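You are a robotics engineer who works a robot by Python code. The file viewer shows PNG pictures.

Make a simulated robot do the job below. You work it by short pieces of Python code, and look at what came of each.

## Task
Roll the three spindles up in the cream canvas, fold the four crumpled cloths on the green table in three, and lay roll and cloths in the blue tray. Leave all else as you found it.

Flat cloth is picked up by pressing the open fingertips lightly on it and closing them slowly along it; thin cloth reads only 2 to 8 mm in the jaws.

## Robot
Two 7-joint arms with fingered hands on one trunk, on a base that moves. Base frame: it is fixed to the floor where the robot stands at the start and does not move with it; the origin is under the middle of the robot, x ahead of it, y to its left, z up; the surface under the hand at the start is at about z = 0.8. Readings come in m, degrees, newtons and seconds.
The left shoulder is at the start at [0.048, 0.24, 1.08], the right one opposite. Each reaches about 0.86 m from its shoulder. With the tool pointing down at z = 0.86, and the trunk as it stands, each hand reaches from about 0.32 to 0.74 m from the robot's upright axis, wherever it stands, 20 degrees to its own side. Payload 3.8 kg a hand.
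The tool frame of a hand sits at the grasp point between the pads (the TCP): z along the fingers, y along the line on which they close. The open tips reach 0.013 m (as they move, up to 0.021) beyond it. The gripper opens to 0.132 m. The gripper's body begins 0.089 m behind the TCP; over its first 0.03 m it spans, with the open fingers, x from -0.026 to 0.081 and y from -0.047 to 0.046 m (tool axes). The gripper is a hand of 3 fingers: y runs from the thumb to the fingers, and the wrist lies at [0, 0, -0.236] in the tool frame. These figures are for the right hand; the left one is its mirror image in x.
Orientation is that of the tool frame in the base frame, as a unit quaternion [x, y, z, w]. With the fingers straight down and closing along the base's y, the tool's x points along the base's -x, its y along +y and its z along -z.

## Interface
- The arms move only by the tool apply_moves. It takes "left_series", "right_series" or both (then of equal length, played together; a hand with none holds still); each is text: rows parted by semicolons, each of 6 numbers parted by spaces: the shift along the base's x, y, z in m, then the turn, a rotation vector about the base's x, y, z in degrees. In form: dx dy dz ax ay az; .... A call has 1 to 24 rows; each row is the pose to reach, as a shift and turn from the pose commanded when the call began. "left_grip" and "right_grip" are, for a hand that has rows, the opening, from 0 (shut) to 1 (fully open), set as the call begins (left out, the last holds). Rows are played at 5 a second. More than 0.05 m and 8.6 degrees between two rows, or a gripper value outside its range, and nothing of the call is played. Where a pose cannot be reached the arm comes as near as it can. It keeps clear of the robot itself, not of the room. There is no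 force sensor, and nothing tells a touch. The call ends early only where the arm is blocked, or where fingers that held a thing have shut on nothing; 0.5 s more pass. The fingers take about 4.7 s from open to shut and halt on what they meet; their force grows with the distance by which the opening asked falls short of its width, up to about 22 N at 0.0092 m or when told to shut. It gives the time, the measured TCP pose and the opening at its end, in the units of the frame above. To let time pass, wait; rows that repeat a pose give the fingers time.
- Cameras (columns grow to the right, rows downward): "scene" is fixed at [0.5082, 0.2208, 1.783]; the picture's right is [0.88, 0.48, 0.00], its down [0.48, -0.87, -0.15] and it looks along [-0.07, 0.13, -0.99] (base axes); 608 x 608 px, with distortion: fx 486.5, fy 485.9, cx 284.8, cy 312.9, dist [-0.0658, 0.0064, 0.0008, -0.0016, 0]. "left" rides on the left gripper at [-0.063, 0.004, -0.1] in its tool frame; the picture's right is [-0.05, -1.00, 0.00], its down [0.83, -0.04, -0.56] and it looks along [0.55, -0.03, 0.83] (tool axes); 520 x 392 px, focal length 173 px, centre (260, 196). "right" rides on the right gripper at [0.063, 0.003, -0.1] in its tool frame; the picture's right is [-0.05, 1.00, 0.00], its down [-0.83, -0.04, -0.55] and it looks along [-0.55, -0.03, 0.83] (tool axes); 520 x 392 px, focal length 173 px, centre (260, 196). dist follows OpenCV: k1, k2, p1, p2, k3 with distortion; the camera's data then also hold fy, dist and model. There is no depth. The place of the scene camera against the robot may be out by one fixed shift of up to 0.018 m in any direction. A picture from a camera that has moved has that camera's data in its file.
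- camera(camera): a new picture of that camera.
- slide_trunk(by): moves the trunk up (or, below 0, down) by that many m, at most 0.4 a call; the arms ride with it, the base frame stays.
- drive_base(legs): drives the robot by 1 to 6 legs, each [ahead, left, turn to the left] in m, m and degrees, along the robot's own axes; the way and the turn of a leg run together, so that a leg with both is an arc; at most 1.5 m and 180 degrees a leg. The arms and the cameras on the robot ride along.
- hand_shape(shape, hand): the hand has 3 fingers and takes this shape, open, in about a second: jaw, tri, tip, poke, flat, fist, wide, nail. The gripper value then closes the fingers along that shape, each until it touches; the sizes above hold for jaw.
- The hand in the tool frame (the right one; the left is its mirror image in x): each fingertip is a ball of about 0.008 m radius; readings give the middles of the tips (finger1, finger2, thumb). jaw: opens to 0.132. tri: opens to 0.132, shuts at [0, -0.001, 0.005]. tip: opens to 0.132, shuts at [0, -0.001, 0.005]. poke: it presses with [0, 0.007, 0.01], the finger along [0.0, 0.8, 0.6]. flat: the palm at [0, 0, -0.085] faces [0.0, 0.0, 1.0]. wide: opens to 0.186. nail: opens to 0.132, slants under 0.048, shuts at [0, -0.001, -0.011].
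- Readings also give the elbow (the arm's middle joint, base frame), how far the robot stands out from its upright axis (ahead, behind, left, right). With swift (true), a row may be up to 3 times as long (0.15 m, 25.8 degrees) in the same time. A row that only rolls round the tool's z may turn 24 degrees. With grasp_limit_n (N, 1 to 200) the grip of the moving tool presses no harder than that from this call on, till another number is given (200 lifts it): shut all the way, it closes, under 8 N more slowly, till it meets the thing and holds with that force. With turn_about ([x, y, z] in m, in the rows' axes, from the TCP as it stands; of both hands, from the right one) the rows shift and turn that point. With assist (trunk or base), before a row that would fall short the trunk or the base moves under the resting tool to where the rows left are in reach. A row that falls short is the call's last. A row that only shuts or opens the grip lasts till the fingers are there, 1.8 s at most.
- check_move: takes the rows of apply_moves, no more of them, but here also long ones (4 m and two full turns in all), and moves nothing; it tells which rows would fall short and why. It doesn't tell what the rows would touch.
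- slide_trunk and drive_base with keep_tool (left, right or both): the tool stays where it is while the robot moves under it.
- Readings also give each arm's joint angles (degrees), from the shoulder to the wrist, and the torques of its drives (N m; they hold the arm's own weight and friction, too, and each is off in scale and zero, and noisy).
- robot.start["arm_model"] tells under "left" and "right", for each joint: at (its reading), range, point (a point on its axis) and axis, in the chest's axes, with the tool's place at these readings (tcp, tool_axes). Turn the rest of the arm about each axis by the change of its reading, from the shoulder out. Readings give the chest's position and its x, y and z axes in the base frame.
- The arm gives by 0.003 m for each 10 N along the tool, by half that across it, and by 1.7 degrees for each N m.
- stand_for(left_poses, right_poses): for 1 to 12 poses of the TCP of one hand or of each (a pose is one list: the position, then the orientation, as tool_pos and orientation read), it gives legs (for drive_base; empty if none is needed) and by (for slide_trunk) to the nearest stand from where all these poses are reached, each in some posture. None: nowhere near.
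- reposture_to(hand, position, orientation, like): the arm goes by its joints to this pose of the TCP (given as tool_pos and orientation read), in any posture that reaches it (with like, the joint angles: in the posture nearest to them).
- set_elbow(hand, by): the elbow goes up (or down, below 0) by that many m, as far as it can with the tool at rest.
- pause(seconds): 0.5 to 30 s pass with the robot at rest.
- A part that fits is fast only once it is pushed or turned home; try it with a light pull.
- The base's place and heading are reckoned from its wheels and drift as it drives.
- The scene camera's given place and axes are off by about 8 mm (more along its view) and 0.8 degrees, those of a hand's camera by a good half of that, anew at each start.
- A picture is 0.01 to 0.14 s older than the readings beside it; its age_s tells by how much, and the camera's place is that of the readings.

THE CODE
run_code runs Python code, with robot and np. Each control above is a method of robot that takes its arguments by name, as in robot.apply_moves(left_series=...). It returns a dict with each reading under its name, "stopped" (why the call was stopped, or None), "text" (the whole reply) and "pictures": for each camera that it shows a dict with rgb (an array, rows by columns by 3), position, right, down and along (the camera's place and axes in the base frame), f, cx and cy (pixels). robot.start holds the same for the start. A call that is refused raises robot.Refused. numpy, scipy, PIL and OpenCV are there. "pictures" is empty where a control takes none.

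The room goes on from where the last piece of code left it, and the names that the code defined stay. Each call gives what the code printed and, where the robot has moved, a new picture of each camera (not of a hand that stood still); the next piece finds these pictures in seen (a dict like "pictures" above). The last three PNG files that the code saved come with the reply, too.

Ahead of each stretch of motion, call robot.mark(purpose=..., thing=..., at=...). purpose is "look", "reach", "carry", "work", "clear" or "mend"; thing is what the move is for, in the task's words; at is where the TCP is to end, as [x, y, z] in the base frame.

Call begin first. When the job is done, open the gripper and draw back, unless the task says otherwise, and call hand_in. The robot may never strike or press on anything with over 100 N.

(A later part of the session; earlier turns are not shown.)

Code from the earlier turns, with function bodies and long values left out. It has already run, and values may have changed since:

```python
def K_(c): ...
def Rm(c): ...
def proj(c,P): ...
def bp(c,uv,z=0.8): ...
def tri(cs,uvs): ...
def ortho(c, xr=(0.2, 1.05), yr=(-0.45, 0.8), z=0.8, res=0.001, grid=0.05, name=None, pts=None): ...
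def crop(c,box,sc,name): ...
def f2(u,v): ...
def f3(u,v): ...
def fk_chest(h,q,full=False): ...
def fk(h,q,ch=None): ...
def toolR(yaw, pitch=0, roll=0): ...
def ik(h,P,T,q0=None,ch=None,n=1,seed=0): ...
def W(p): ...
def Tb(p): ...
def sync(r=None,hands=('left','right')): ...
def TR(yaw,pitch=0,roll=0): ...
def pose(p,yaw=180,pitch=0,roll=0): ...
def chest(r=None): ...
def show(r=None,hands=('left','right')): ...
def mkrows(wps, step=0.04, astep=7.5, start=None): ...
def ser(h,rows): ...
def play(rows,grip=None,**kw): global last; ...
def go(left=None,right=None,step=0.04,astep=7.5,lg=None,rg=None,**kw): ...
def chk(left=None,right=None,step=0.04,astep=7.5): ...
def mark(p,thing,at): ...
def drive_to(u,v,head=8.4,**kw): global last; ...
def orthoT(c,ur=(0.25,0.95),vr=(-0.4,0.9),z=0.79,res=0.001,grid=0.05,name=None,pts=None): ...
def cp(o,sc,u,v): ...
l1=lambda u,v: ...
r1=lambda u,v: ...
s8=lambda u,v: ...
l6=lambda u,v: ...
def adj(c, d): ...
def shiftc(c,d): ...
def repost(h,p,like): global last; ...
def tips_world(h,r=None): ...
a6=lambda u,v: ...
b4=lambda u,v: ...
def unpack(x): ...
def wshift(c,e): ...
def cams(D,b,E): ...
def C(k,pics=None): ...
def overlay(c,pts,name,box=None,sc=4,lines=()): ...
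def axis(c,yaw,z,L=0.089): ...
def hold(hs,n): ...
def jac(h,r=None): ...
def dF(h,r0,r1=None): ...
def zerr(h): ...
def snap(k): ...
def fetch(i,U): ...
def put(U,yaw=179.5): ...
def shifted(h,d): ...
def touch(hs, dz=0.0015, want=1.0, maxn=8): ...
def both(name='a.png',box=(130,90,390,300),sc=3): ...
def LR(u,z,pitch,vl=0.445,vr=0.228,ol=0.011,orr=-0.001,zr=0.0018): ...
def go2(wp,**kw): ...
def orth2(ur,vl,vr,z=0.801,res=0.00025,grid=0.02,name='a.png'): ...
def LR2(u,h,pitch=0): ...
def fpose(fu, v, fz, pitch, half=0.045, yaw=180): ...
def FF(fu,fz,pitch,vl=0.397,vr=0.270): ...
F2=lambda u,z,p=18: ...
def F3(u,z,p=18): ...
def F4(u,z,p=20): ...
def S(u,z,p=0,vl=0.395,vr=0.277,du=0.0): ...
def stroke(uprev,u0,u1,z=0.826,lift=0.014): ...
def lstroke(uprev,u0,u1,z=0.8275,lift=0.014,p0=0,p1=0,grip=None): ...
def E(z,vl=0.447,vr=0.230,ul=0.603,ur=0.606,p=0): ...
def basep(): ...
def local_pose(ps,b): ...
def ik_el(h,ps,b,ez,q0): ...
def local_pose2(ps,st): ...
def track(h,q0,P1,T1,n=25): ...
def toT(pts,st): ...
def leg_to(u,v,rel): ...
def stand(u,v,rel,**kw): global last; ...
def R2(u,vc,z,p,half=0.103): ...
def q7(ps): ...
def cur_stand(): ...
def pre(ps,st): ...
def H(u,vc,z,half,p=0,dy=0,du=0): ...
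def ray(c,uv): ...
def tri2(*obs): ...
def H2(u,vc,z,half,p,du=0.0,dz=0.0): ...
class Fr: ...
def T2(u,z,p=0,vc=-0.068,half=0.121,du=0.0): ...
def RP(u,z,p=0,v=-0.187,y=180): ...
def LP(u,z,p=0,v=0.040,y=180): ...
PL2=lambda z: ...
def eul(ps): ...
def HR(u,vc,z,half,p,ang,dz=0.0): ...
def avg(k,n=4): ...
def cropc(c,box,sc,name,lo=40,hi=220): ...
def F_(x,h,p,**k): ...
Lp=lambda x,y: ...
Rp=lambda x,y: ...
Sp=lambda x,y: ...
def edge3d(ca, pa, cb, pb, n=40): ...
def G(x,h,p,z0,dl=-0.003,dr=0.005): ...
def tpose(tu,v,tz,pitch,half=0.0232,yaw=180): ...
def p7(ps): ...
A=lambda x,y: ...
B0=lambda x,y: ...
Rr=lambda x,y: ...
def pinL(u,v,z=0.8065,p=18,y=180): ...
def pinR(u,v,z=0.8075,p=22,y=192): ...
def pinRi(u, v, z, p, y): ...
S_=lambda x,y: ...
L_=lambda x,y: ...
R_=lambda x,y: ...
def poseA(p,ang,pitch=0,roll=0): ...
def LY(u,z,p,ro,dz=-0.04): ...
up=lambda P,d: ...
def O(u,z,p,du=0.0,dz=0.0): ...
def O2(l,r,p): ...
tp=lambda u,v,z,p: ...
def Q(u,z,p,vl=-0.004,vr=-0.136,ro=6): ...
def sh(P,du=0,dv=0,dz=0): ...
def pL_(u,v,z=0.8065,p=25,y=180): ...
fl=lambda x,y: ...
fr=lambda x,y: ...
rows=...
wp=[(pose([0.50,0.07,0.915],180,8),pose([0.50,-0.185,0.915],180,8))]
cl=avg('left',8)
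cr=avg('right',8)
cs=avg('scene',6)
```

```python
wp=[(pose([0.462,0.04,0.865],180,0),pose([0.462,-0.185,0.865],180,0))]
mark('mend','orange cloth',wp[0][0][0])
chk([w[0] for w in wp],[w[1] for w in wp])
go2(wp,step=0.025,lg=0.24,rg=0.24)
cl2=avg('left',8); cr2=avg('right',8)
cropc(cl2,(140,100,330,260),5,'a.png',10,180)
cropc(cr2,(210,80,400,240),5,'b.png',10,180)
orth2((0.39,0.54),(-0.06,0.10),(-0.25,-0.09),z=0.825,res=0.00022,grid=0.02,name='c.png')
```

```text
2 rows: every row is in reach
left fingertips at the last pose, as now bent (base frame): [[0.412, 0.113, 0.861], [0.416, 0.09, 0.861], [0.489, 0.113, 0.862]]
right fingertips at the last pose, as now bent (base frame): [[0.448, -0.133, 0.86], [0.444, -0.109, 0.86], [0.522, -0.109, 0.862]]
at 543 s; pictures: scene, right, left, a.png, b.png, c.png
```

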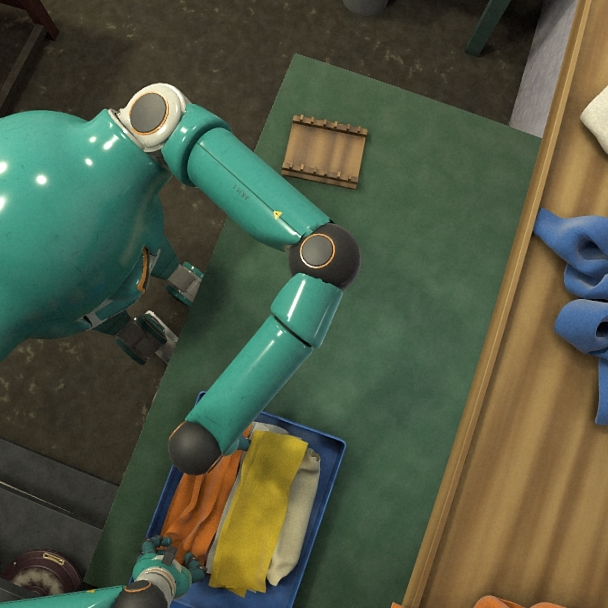

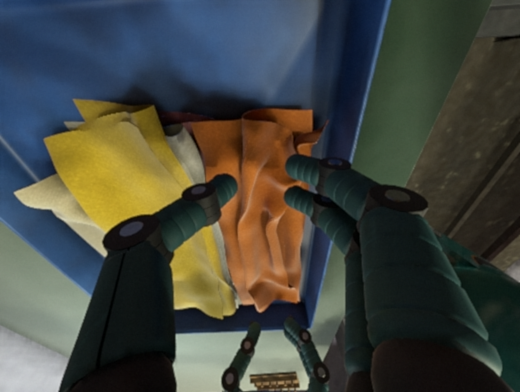

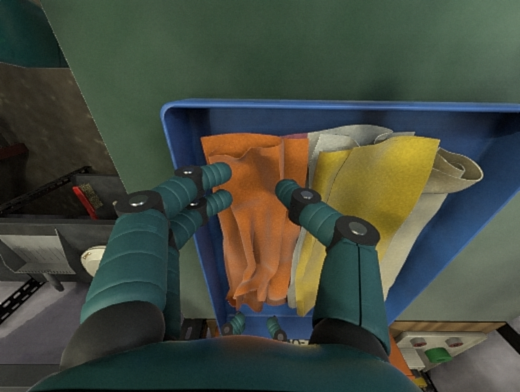

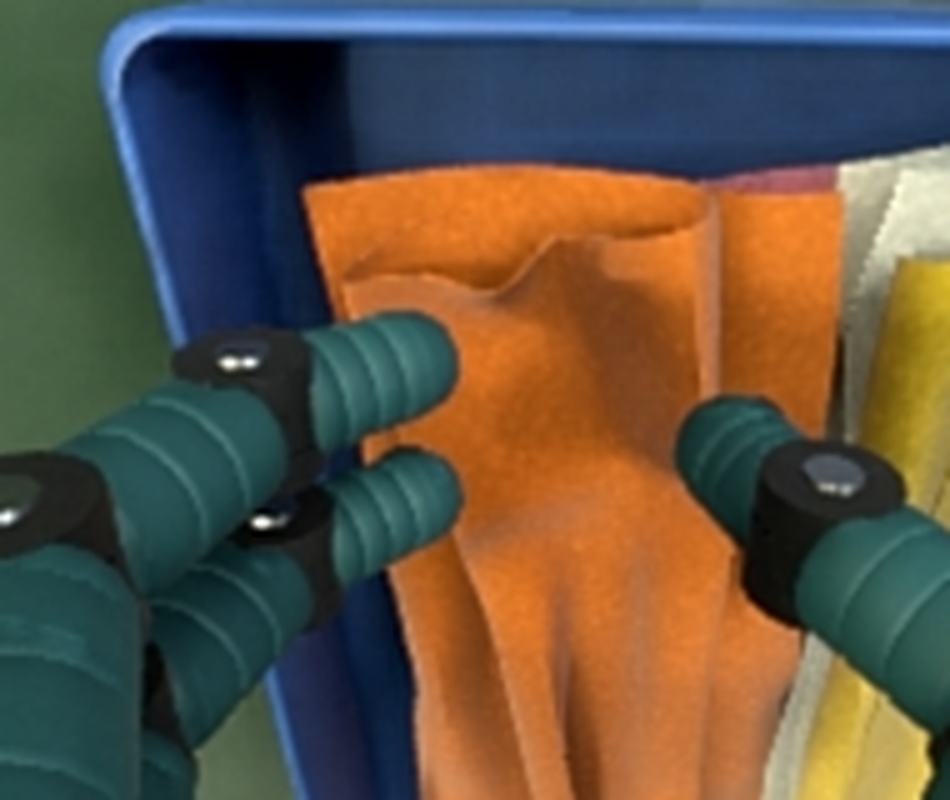

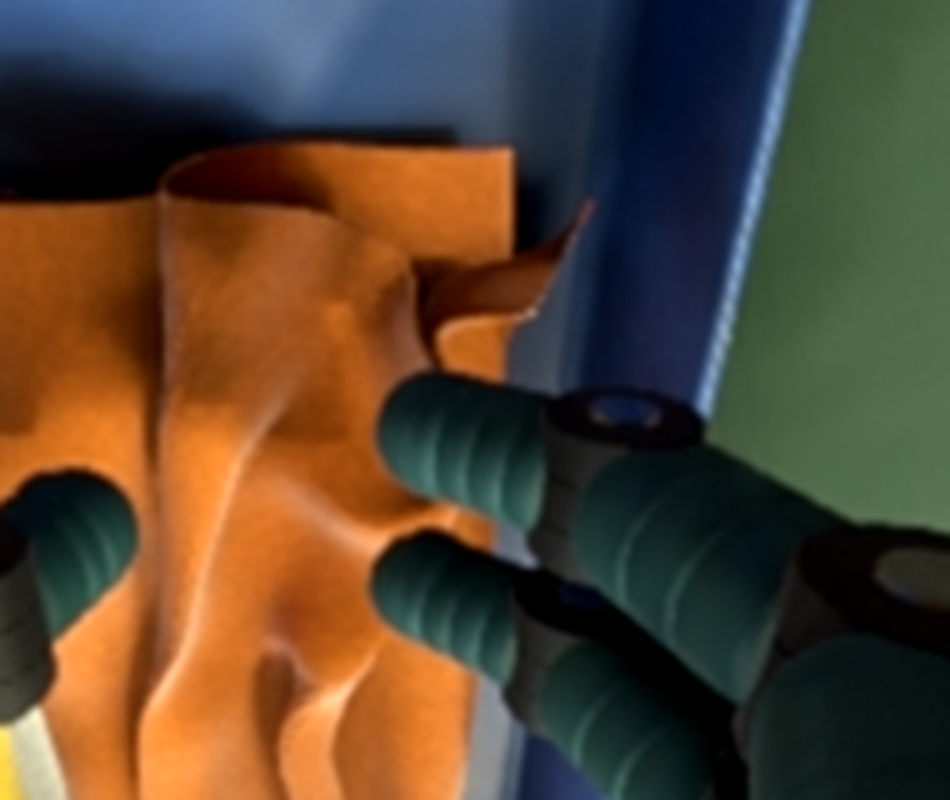

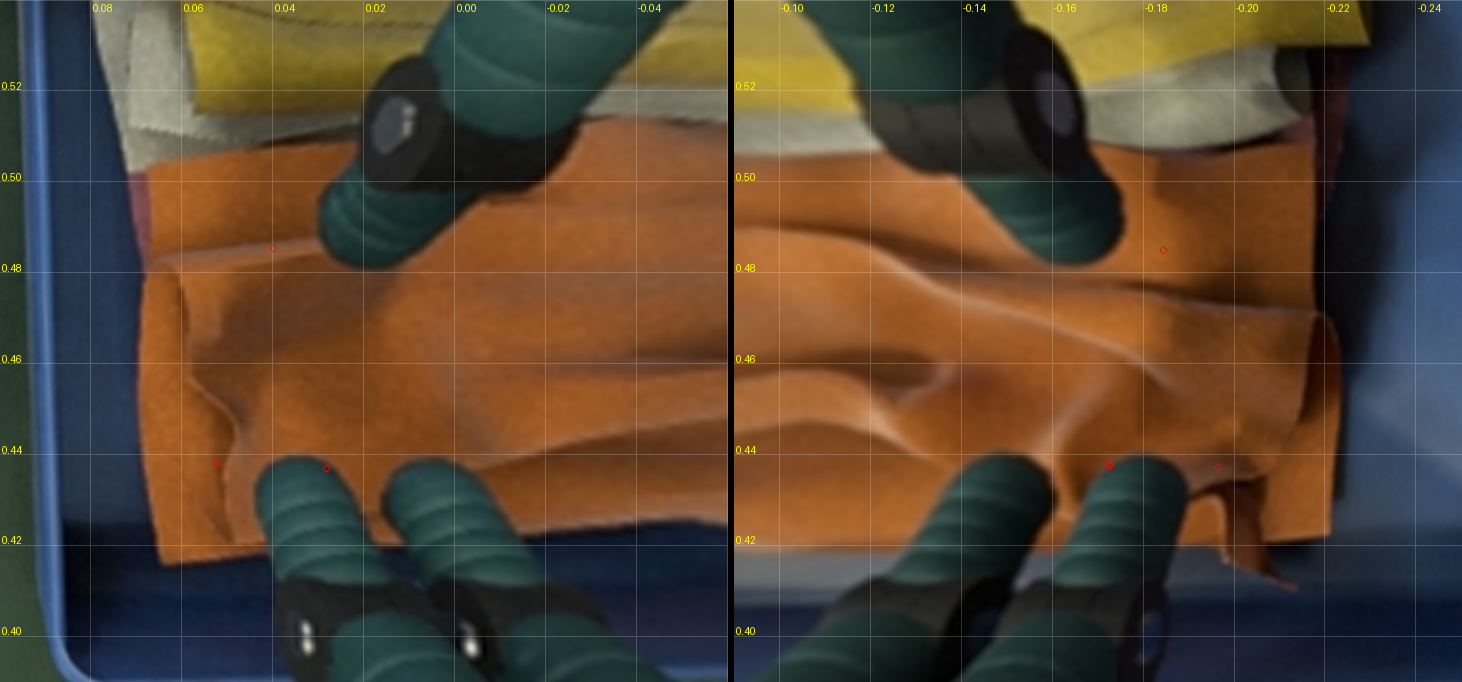

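```python
f=lambda o,s:(lambda x,y:(o[0]+x/s-0.5,o[1]+y/s-0.5))
r1,r2=f((170,70),4),f((210,80),5); l1,l2=f((130,100),4),f((140,100),5)
for n,a,b in [('flap',(803,158),(592,203)),('A',(752,121),(514,148)),('bulge',(672,190),(412,268)),('B',(520,143),(162,190))]:
    print('R',n,tri2((cr,r1(*a)),(cr2,r2(*b))))
for n,a,b in [('A',(153,215),(305,188)),('B',(400,205),(712,190)),('kink',(322,238),(553,238)),('far',(482,207),(838,193))]:
    print('L',n,tri2((cl,l1(*a)),(cl2,l2(*b))))
cropc(cr2,(220,250,320,330),9,'a.png',10,200)
cropc(cl2,(210,250,310,330),9,'b.png',10,200)
```

```text
R flap (array([ 0.4025, -0.2089,  0.8028]), np.float64(0.0002))
R A (array([ 0.4149, -0.2171,  0.7978]), np.float64(0.0001))
R bulge (array([ 0.4346, -0.2041,  0.8158]), np.float64(0.0012))
R B (array([ 0.4723, -0.2166,  0.8151]), np.float64(0.0))
L A (array([0.4128, 0.0618, 0.8149]), np.float64(0.0002))
L B (array([0.4823, 0.0671, 0.8234]), np.float64(0.0004))
L kink (array([0.4559, 0.0496, 0.8006]), np.float64(0.0008))
L far (array([0.5058, 0.0645, 0.8149]), np.float64(0.0006))
at 543 s; pictures: a.png, b.png
```

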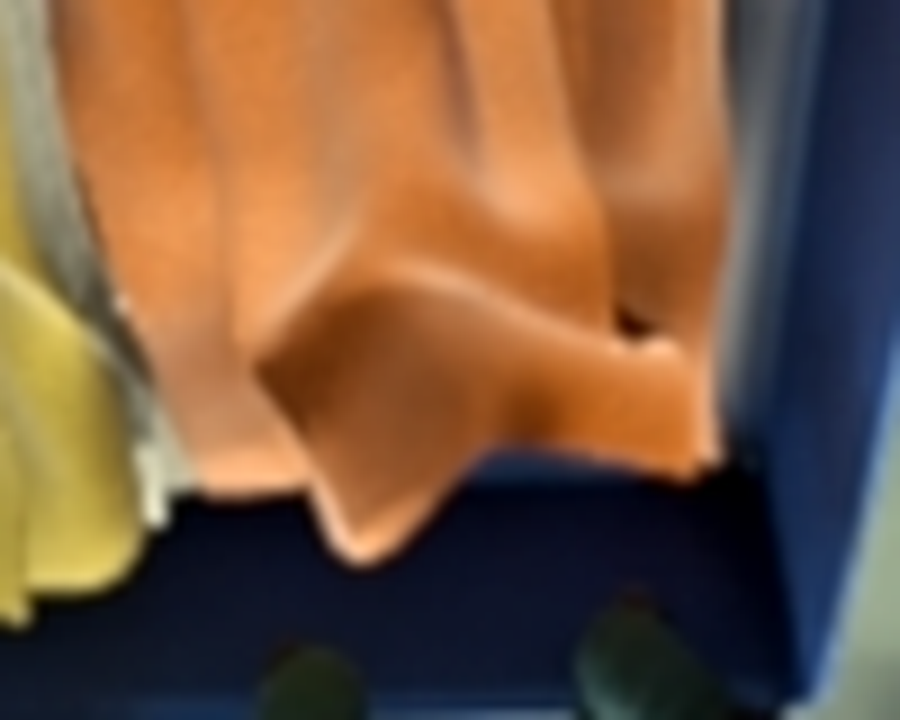

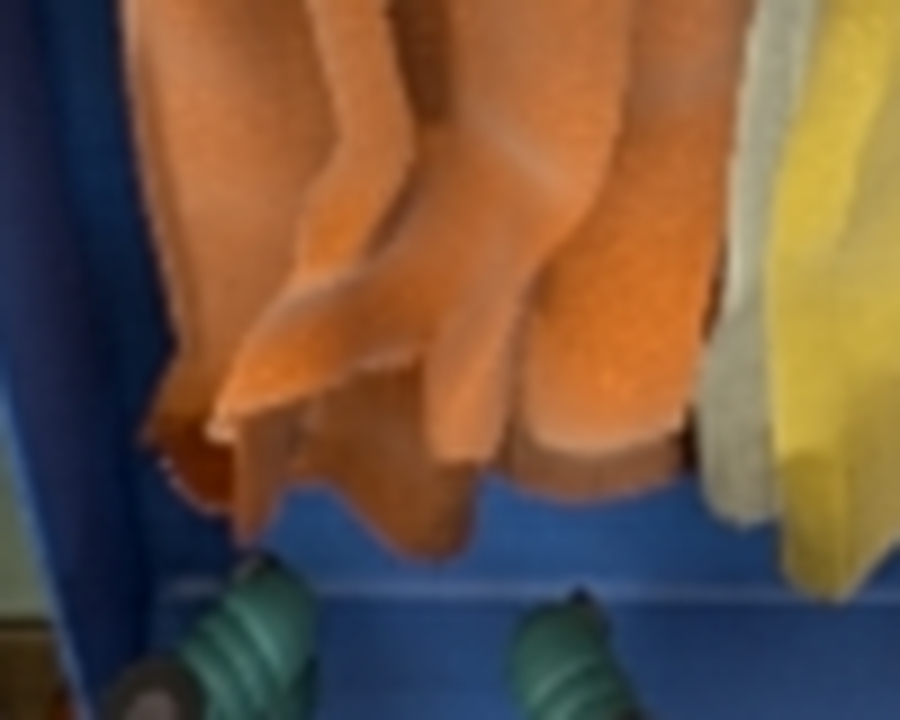

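```python
gL=pose([0.452,0.028,0.828],180,0); gR=pose([0.452,-0.185,0.830],180,0)
mark('mend','orange cloth',gL[0])
go2([(up(gL,0.016),up(gR,0.016)),(gL,gR)],step=[0.012,0.007],lg=0.17,rg=0.16)
print(zerr('left'),zerr('right')); show(); both('a.png')
```

```text
0.9000000000000119 0.9000000000000119
t 544.7 stopped None base [0.0401, 0.2672, -11.6] chest [0.0773, 0.2613, 1.0771]
left uvz [0.4513 0.0275 0.8289] err mm [-0.7 -0.5  0.9] deg [ 0.3 -0.2  0.1] open 0.0244 q [124.6, 26.0, -89.4, 91.7, -81.1, 76.6, 110.9]
   tips [[-0.0115, 0.0193, 0.0051], [0.0125, 0.0188, 0.0057], [0.0004, -0.0206, 0.0048]] tq [15.52, 4.45, 6.37, -0.79, 0.0, 0.0, 0.05]
right uvz [ 0.4512 -0.1846  0.8309] err mm [-0.8  0.4  0.9] deg [-0.2  0.  -0. ] open 0.0218 q [109.8, 81.5, -88.1, 105.9, -83.0, 76.1, 27.5]
   tips [[0.0125, 0.0184, 0.0047], [-0.0121, 0.0191, 0.0046], [0.0, -0.0187, 0.0039]] tq [10.94, 3.98, 7.1, -1.71, -0.19, 0.03, -0.11]
at 545 s; pictures: scene, right, left, a.png
```

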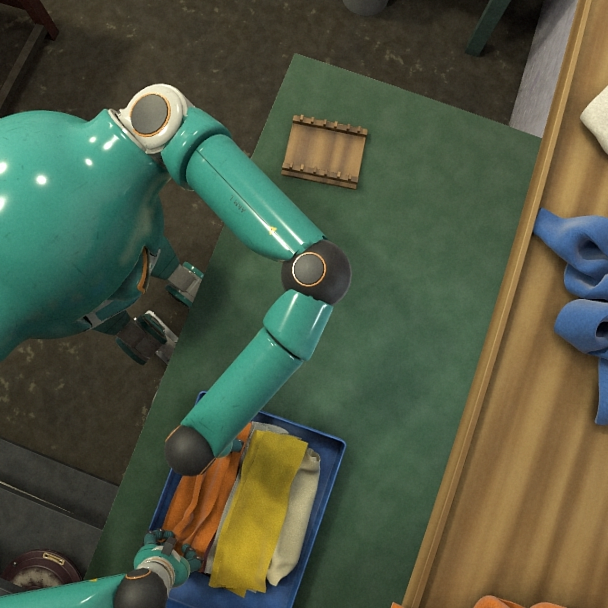

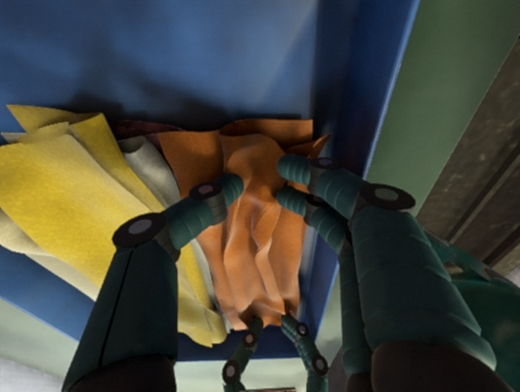

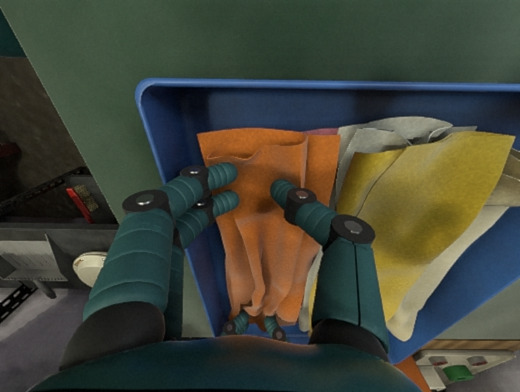

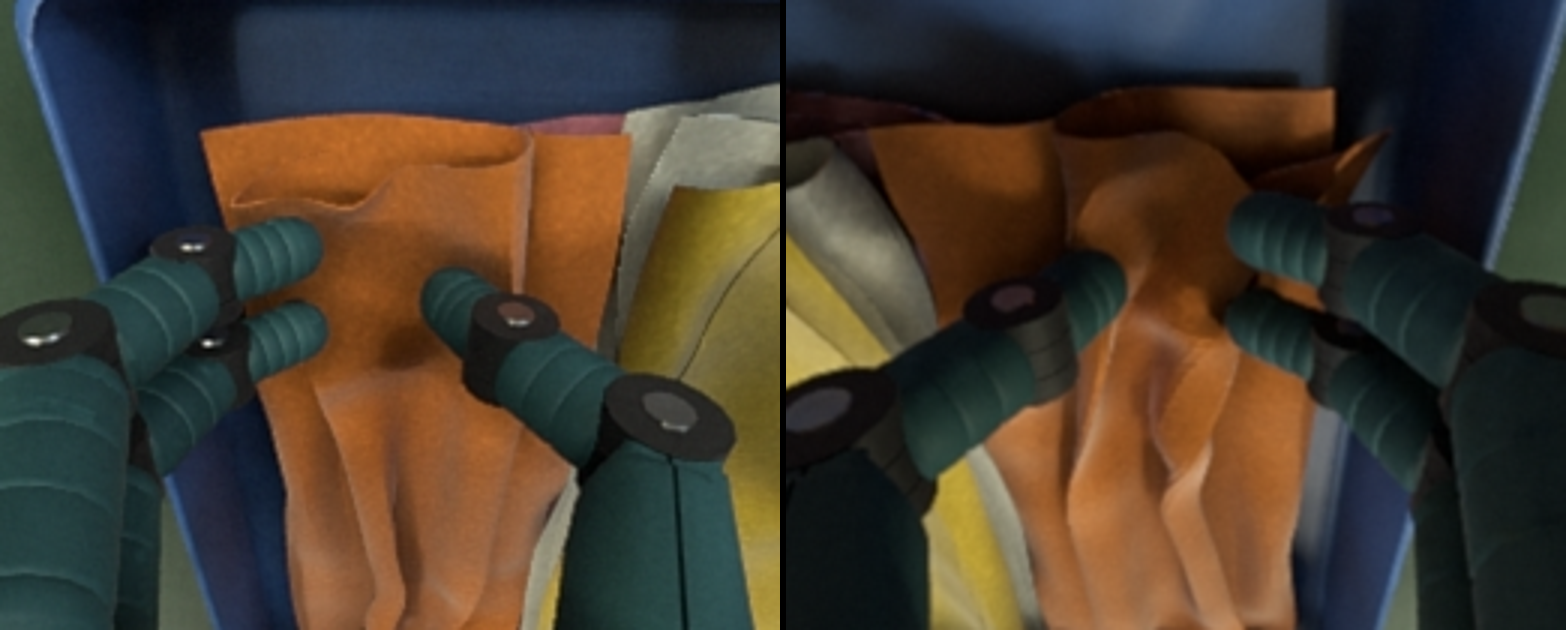

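```python
gL=pose([0.452,0.028,0.8238],180,0); gR=pose([0.452,-0.185,0.829],180,0)
play({'left':[gL]*2,'right':[gR]*2})
print(zerr('left'),zerr('right'))
play({'left':[gL]*7,'right':[gR]*7},{'left':0,'right':0},grasp_limit_n=7)
show(); both('a.png')
```

```text
0.7000000000000339 0.6000000000000449
STOPPED stopped in row 1 (left hand): the held thing left the tool; the commanded pose is now the measured one
time_s: 547.0
left_tool_pos: [0.4424, 0.0933, 0.8247]
left_orientation: [0.758, -0.653, -0.001, -0.003]
left_opening: 0.0
left_shape: jaw
left_fingertips: [[-0.0115, 0.0073, 0.0048], [0.0112, 0.0058, 0.0052], [0.0007, -0.0067, 0.0045]]
left_joint angles: [124.2, 25.9, -89.7, 91.7, -81.5, 76.3, 110.9]
left_joint torques: [15.49, 4.46, 6.2, -0.8, 0.0, 0.04, 0.06]
left_elbow: [0.4761, 0.381, 1.129]
right_tool_pos: [0.4733, -0.1166, 0.8302]
right_orientation: [0.757, -0.654, 0.001, 0.001]
right_opening: 0.0
right_shape: jaw
right_fingertips: [[0.0125, 0.0045, 0.0068], [-0.0115, 0.0037, 0.0061], [0.0004, -0.0043, 0.0042]]
right_joint angles: [109.7, 81.5, -88.1, 105.9, -83.1, 76.0, 27.5]
right_joint torques: [10.28, 4.65, 6.28, -1.99, -0.28, 0.14, -0.07]
right_elbow: [0.222, -0.2619, 1.1352]
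left joints allow a turn about the tool's z of: [280.0, -60.0]
right joints allow a turn about the tool's z of: [140.0, -200.0]
trunk travel left (down, up): [-0.377, 0.104]
robot x, y, heading: [0.0401, 0.2672, -11.6]
stands out: [0.56, 0.28, 0.3, 0.56]
chest position: [0.0772, 0.2615, 1.0771]
chest axes: [[0.8763, -0.1817, -0.4461], [0.203, 0.9792, -0.0001], [0.4368, -0.0905, 0.895]]
stopped in row 1 (left hand): the held thing left the tool; the commanded pose is now the measured one
t 547.0 stopped stopped in row 1 (left hand): the held thing left the tool; the commanded pose is now the measured one base [0.0401, 0.2672, -11.6] chest [0.0772, 0.2615, 1.0771]
left uvz [0.4513 0.0277 0.8247] err mm [0. 0. 0.] deg [0. 0. 0.] open 0.0 q [124.2, 25.9, -89.7, 91.7, -81.5, 76.3, 110.9]
   tips [[-0.0115, 0.0073, 0.0048], [0.0112, 0.0058, 0.0052], [0.0007, -0.0067, 0.0045]] tq [15.49, 4.46, 6.2, -0.8, 0.0, 0.04, 0.06]
right uvz [ 0.4512 -0.1845  0.8302] err mm [0. 0. 0.] deg [0. 0. 0.] open 0.0 q [109.7, 81.5, -88.1, 105.9, -83.1, 76.0, 27.5]
   tips [[0.0125, 0.0045, 0.0068], [-0.0115, 0.0037, 0.0061], [0.0004, -0.0043, 0.0042]] tq [10.28, 4.65, 6.28, -1.99, -0.28, 0.14, -0.07]
at 547 s; pictures: scene, right, left, a.png
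```

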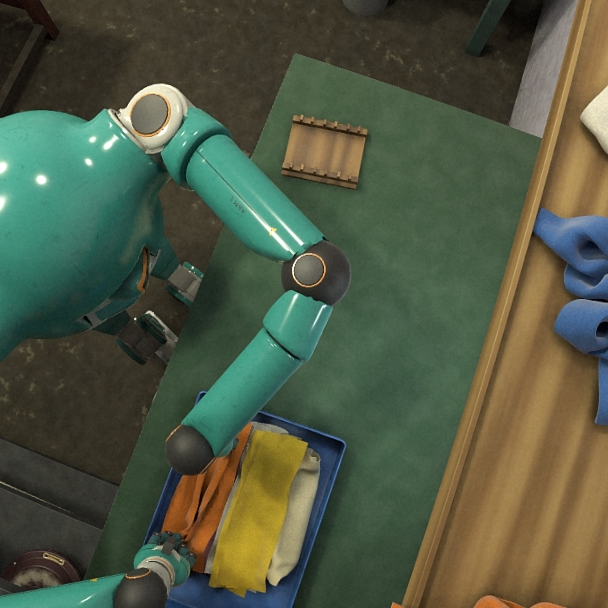

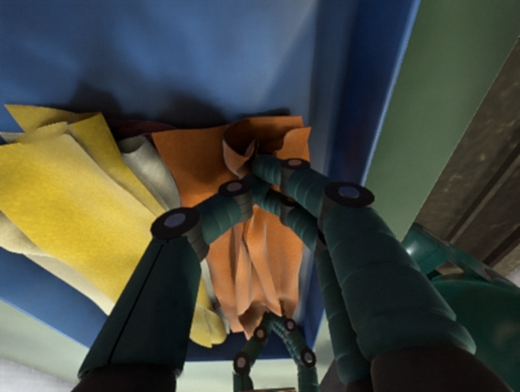

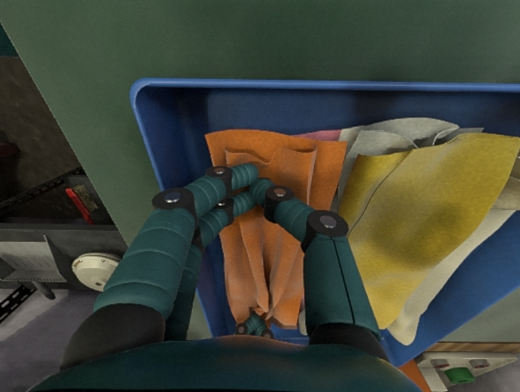

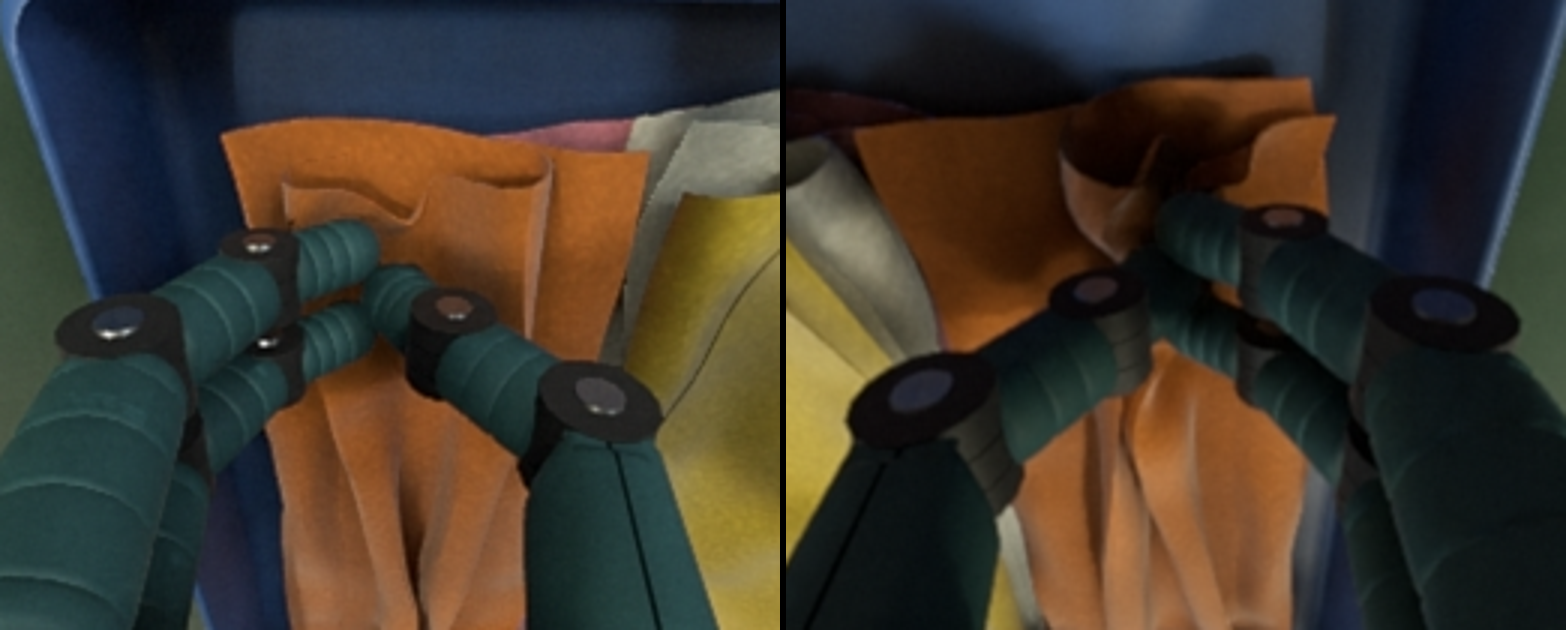

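```python
go2([(pose([0.452,0.022,0.848],180,0),pose([0.452,-0.185,0.850],180,0))],step=0.01)
show(); both('a.png')
orth2((0.39,0.54),(-0.06,0.10),(-0.25,-0.09),z=0.822,res=0.00022,grid=0.02,name='c.png')
```

```text
t 550.8 stopped None base [0.0401, 0.2672, -11.6] chest [0.0773, 0.2613, 1.0771]
left uvz [0.4522 0.0223 0.8477] err mm [ 0.2  0.3 -0.3] deg [ 0.3 -0.2  0.1] open 0.0 q [126.1, 25.9, -88.0, 90.5, -79.5, 78.3, 110.0]
   tips [[-0.0125, 0.0031, 0.005], [0.0115, 0.0046, 0.0044], [-0.0001, -0.0047, 0.004]] tq [15.35, 4.25, 6.3, -0.93, 0.01, -0.01, 0.05]
right uvz [ 0.4524 -0.1847  0.8498] err mm [ 0.4  0.3 -0.2] deg [-0.2  0.  -0. ] open 0.0 q [111.3, 82.1, -86.8, 105.7, -81.6, 78.5, 27.1]
   tips [[0.0118, 0.0027, 0.006], [-0.0121, 0.0032, 0.006], [0.0001, -0.0021, 0.0036]] tq [10.82, 3.25, 7.25, -1.67, -0.19, 0.05, -0.1]
at 552 s; pictures: scene, right, left, a.png, c.png
```

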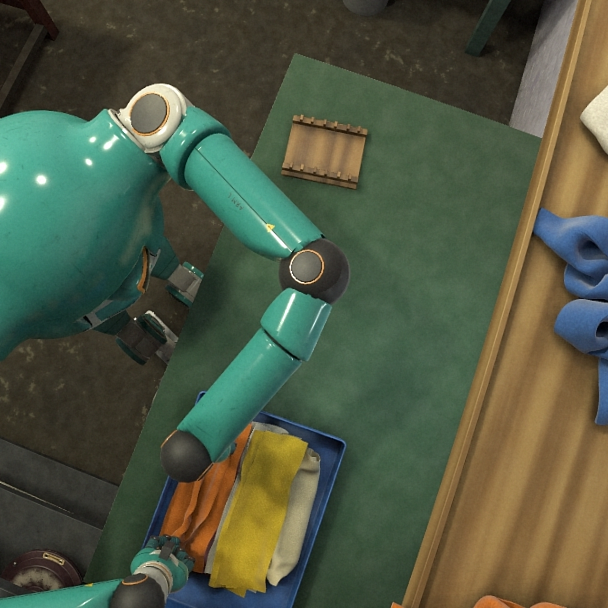

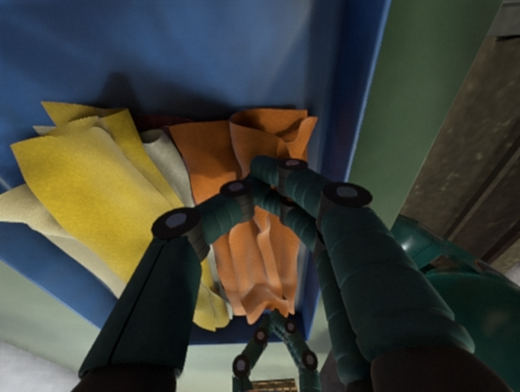

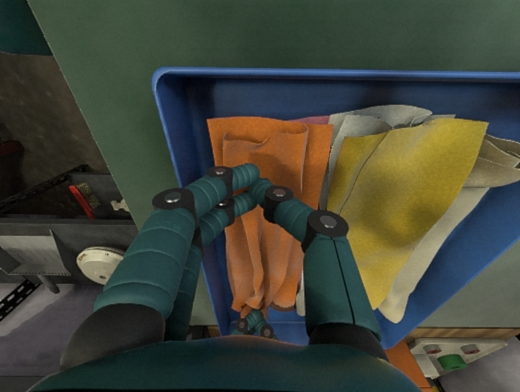

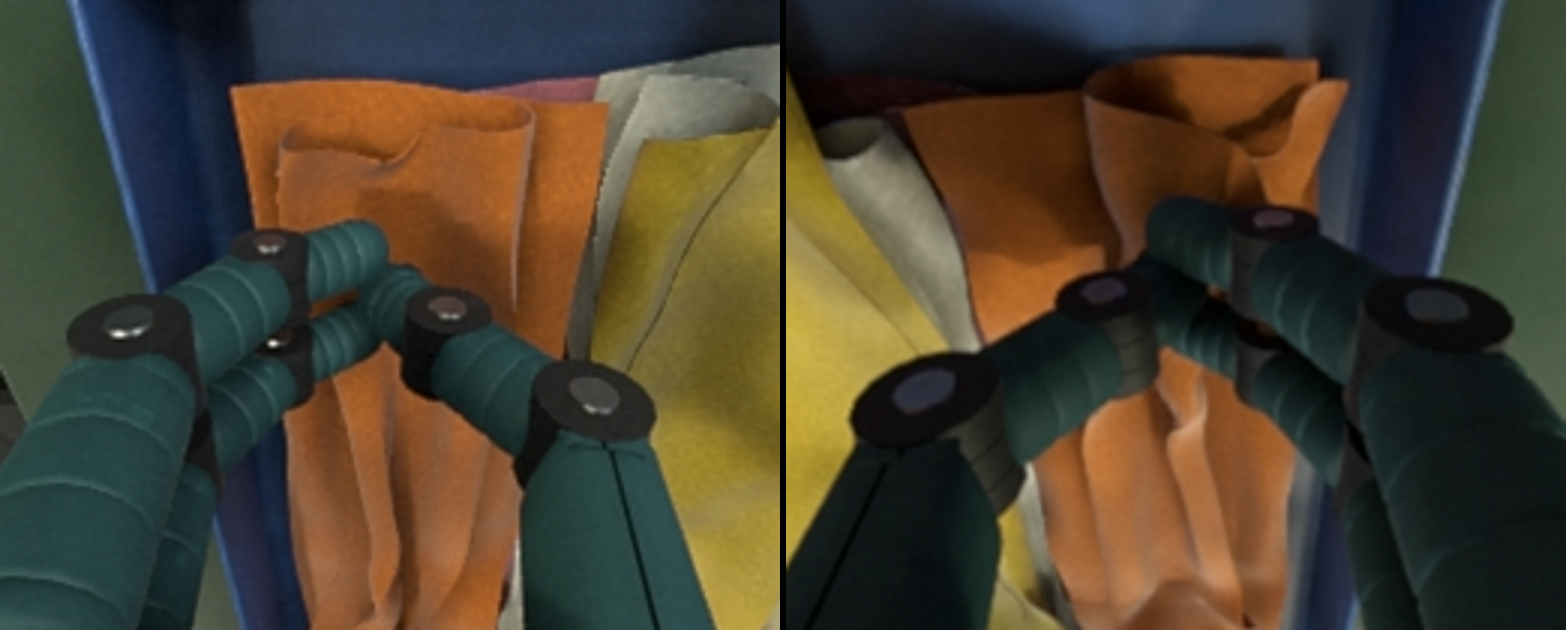

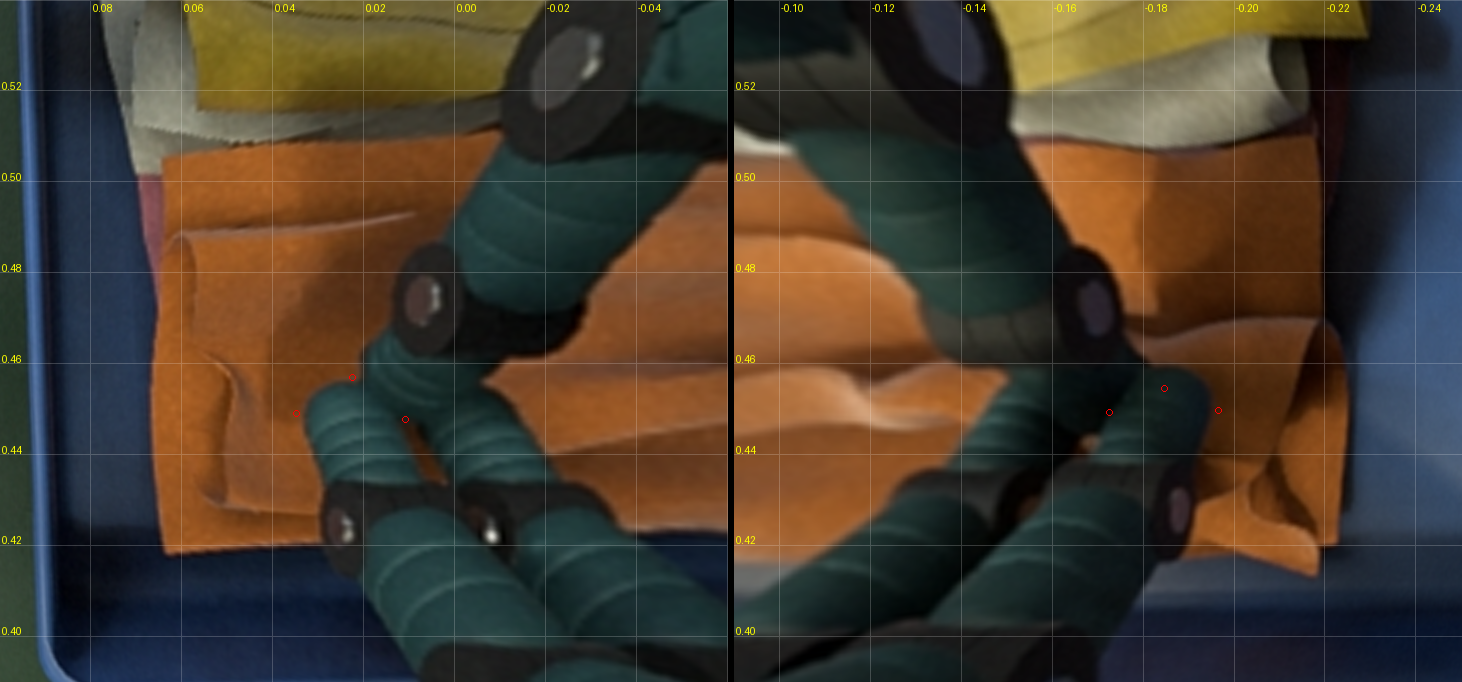

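```python
gL=pose([0.4545,0.028,0.8207],180,0); gR=pose([0.450,-0.185,0.8227],180,0)
mark('mend','orange cloth',gL[0])
play({'left':[up(gL,0.025),up(gL,0.022),up(gL,0.018),up(gL,0.012),up(gL,0.006),up(gL,0.002),gL],'right':[up(gR,0.026),up(gR,0.024),up(gR,0.02),up(gR,0.013),up(gR,0.006),up(gR,0.002),gR]},{'left':0.23,'right':0.17},grasp_limit_n=12)
print(zerr('left'),zerr('right')); show(); both('a.png')
```

```text
0.500000000000056 0.7000000000000339
t 553.8 stopped None base [0.0401, 0.2672, -11.6] chest [0.077, 0.2615, 1.0771]
left uvz [0.4556 0.0287 0.8212] err mm [1.1 0.7 0.5] deg [ 0.2 -0.1  0.1] open 0.03 q [123.6, 26.2, -89.7, 91.3, -82.0, 76.1, 110.3]
   tips [[-0.0115, 0.023, 0.0044], [0.0118, 0.0232, 0.0054], [0.0, -0.0239, 0.0047]] tq [14.01, 3.9, 5.69, -0.4, 0.2, -0.13, 0.02]
right uvz [ 0.45   -0.1845  0.8234] err mm [-0.   0.5  0.7] deg [-0.2 -0.1 -0. ] open 0.0226 q [108.4, 81.4, -87.6, 106.1, -83.9, 75.4, 27.7]
   tips [[0.0117, 0.0189, 0.0054], [-0.012, 0.0196, 0.0057], [-0.0001, -0.0193, 0.0037]] tq [9.77, 4.04, 5.87, -1.47, -0.21, 0.25, -0.05]
at 554 s; pictures: scene, right, left, a.png
```

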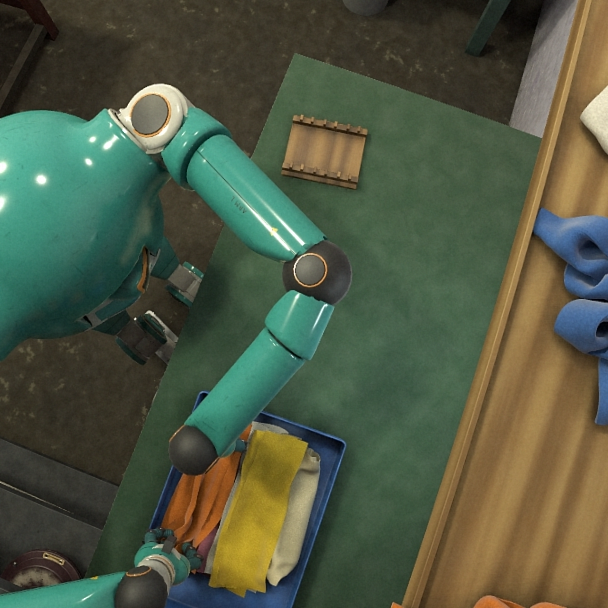

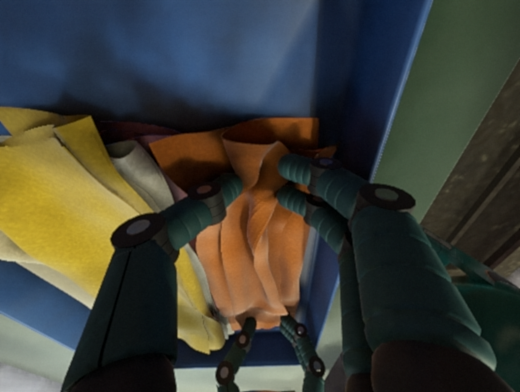

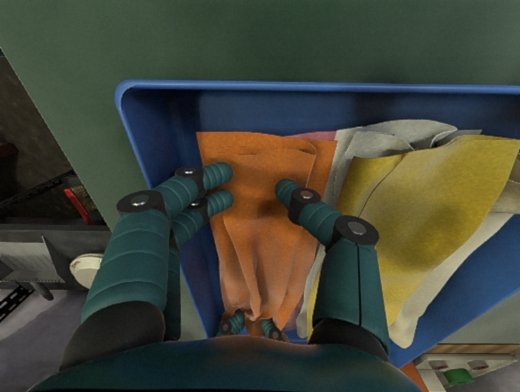

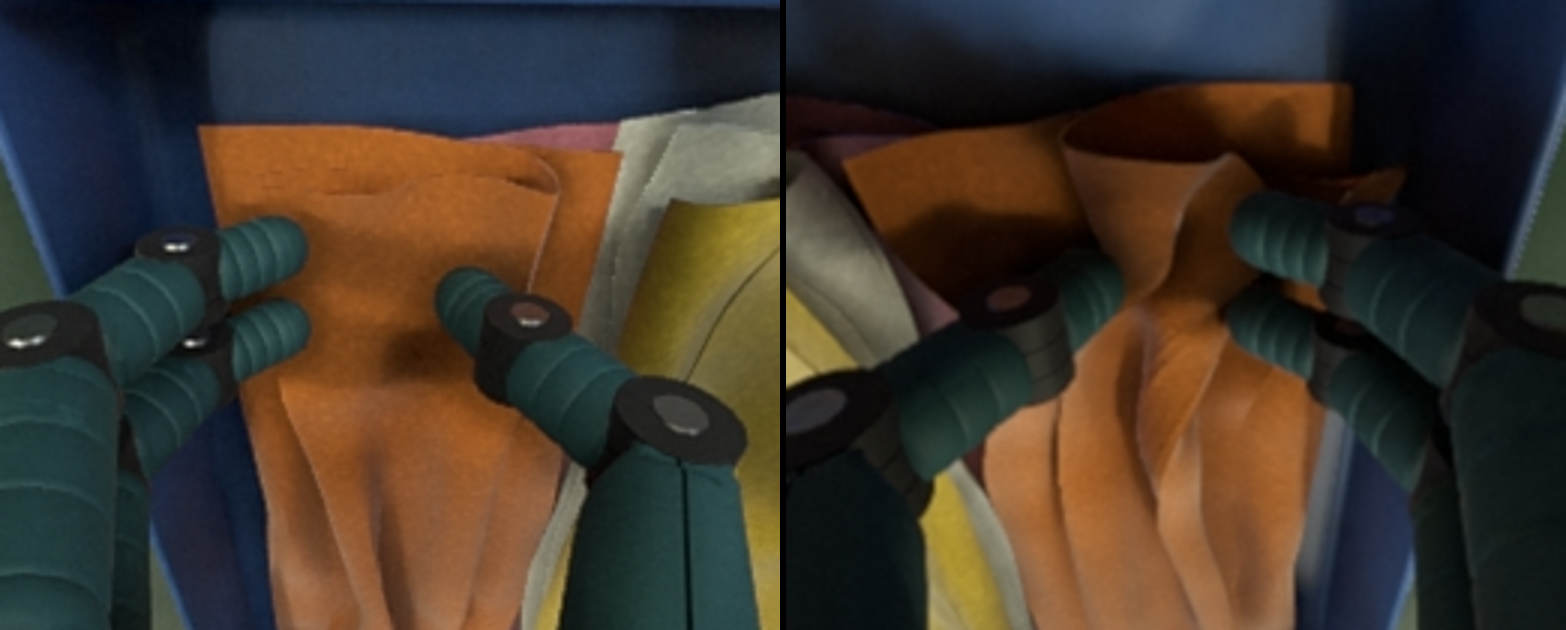

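```python
gL=pose([0.4545,0.028,0.8198],180,0); gR=pose([0.450,-0.185,0.8227],180,0)
play({'left':[gL]*9,'right':[gR]*9},{'left':0,'right':0},grasp_limit_n=7)
show(); both('a.png')
```

```text
t 557.6 stopped None base [0.0401, 0.2672, -11.6] chest [0.077, 0.2616, 1.0771]
left uvz [0.455  0.0277 0.8215] err mm [ 0.5 -0.3  1.7] deg [0.  0.2 0.1] open 0.0 q [123.5, 26.1, -89.6, 91.3, -81.9, 76.0, 110.3]
   tips [[-0.0116, 0.0027, 0.0047], [0.0122, 0.0058, 0.0044], [0.0003, -0.0104, 0.0047]] tq [13.57, 3.73, 4.81, -0.14, 0.24, 0.1, 0.06]
right uvz [ 0.4498 -0.1843  0.8238] err mm [-0.2  0.7  1.1] deg [-0.1 -0.1 -0. ] open 0.0 q [108.4, 81.4, -87.5, 106.1, -83.8, 75.5, 27.7]
   tips [[0.0126, 0.0037, 0.0059], [-0.0119, 0.0053, 0.0061], [-0.0001, -0.0106, 0.0055]] tq [9.56, 4.28, 6.02, -1.43, -0.35, 0.28, -0.08]
at 558 s; pictures: scene, right, left, a.png
```

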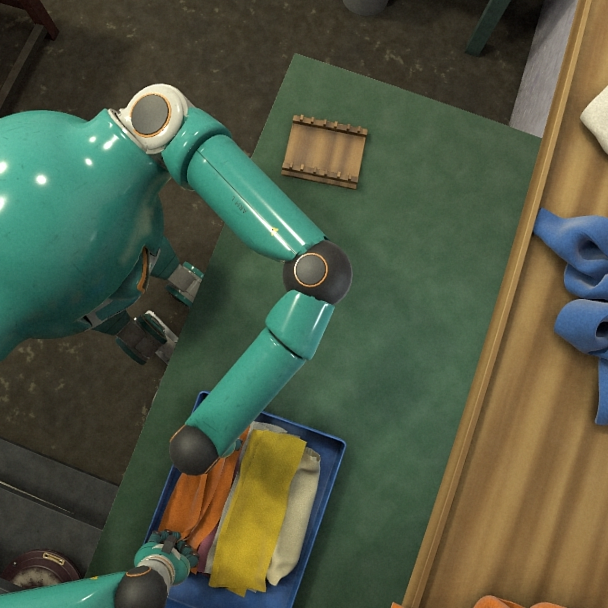

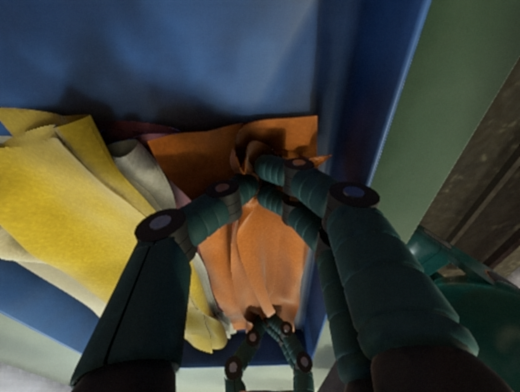

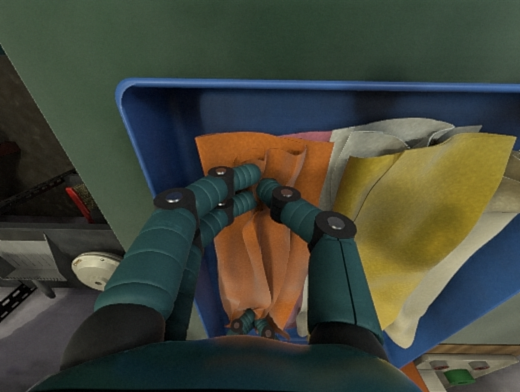

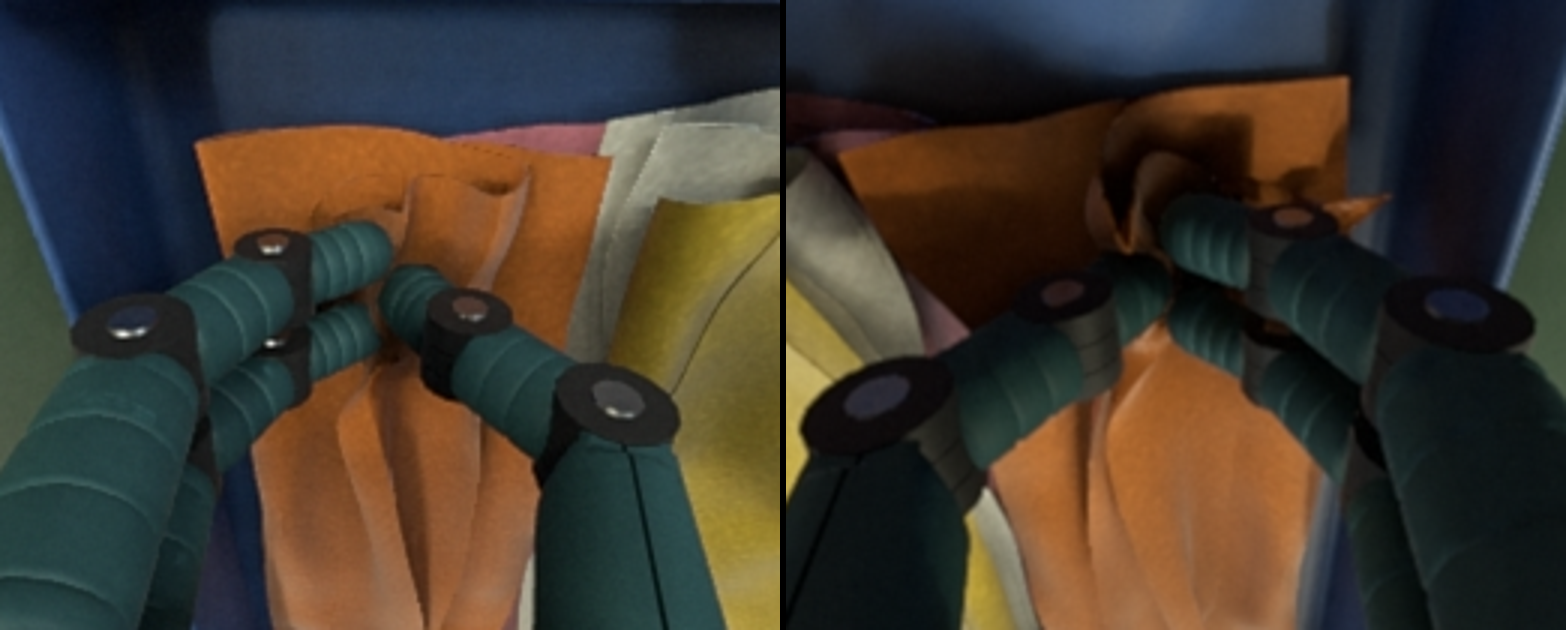

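```python
go2([(pose([0.455,0.027,0.833],180,0),pose([0.451,-0.184,0.835],180,0)),(pose([0.462,0.026,0.875],180,2),pose([0.460,-0.183,0.877],180,2))],step=[0.007,0.014])
show(); both('a.png',box=(130,60,390,330))
```

```text
t 559.0 stopped None base [0.0401, 0.2672, -11.6] chest [0.0772, 0.2615, 1.0771]
left uvz [0.4623 0.0264 0.8747] err mm [ 0.3  0.4 -0.3] deg [-0.2 -0.   0.1] open 0.0 q [128.3, 28.0, -86.6, 91.4, -79.0, 80.4, 109.7]
   tips [[-0.0122, 0.0038, 0.0049], [0.0118, 0.0034, 0.0049], [0.0001, -0.0087, 0.0039]] tq [15.53, 4.35, 6.46, -1.43, 0.03, 0.1, 0.05]
right uvz [ 0.4598 -0.1836  0.877 ] err mm [-0.2 -0.6  0. ] deg [0.  0.2 0. ] open 0.0 q [112.6, 82.9, -83.9, 105.5, -80.6, 80.7, 27.0]
   tips [[0.0126, 0.0037, 0.0059], [-0.0119, 0.0044, 0.0065], [-0.0001, -0.0106, 0.0055]] tq [10.95, 4.2, 6.96, -2.22, -0.23, 0.12, -0.12]
at 559 s; pictures: scene, right, left, a.png
```

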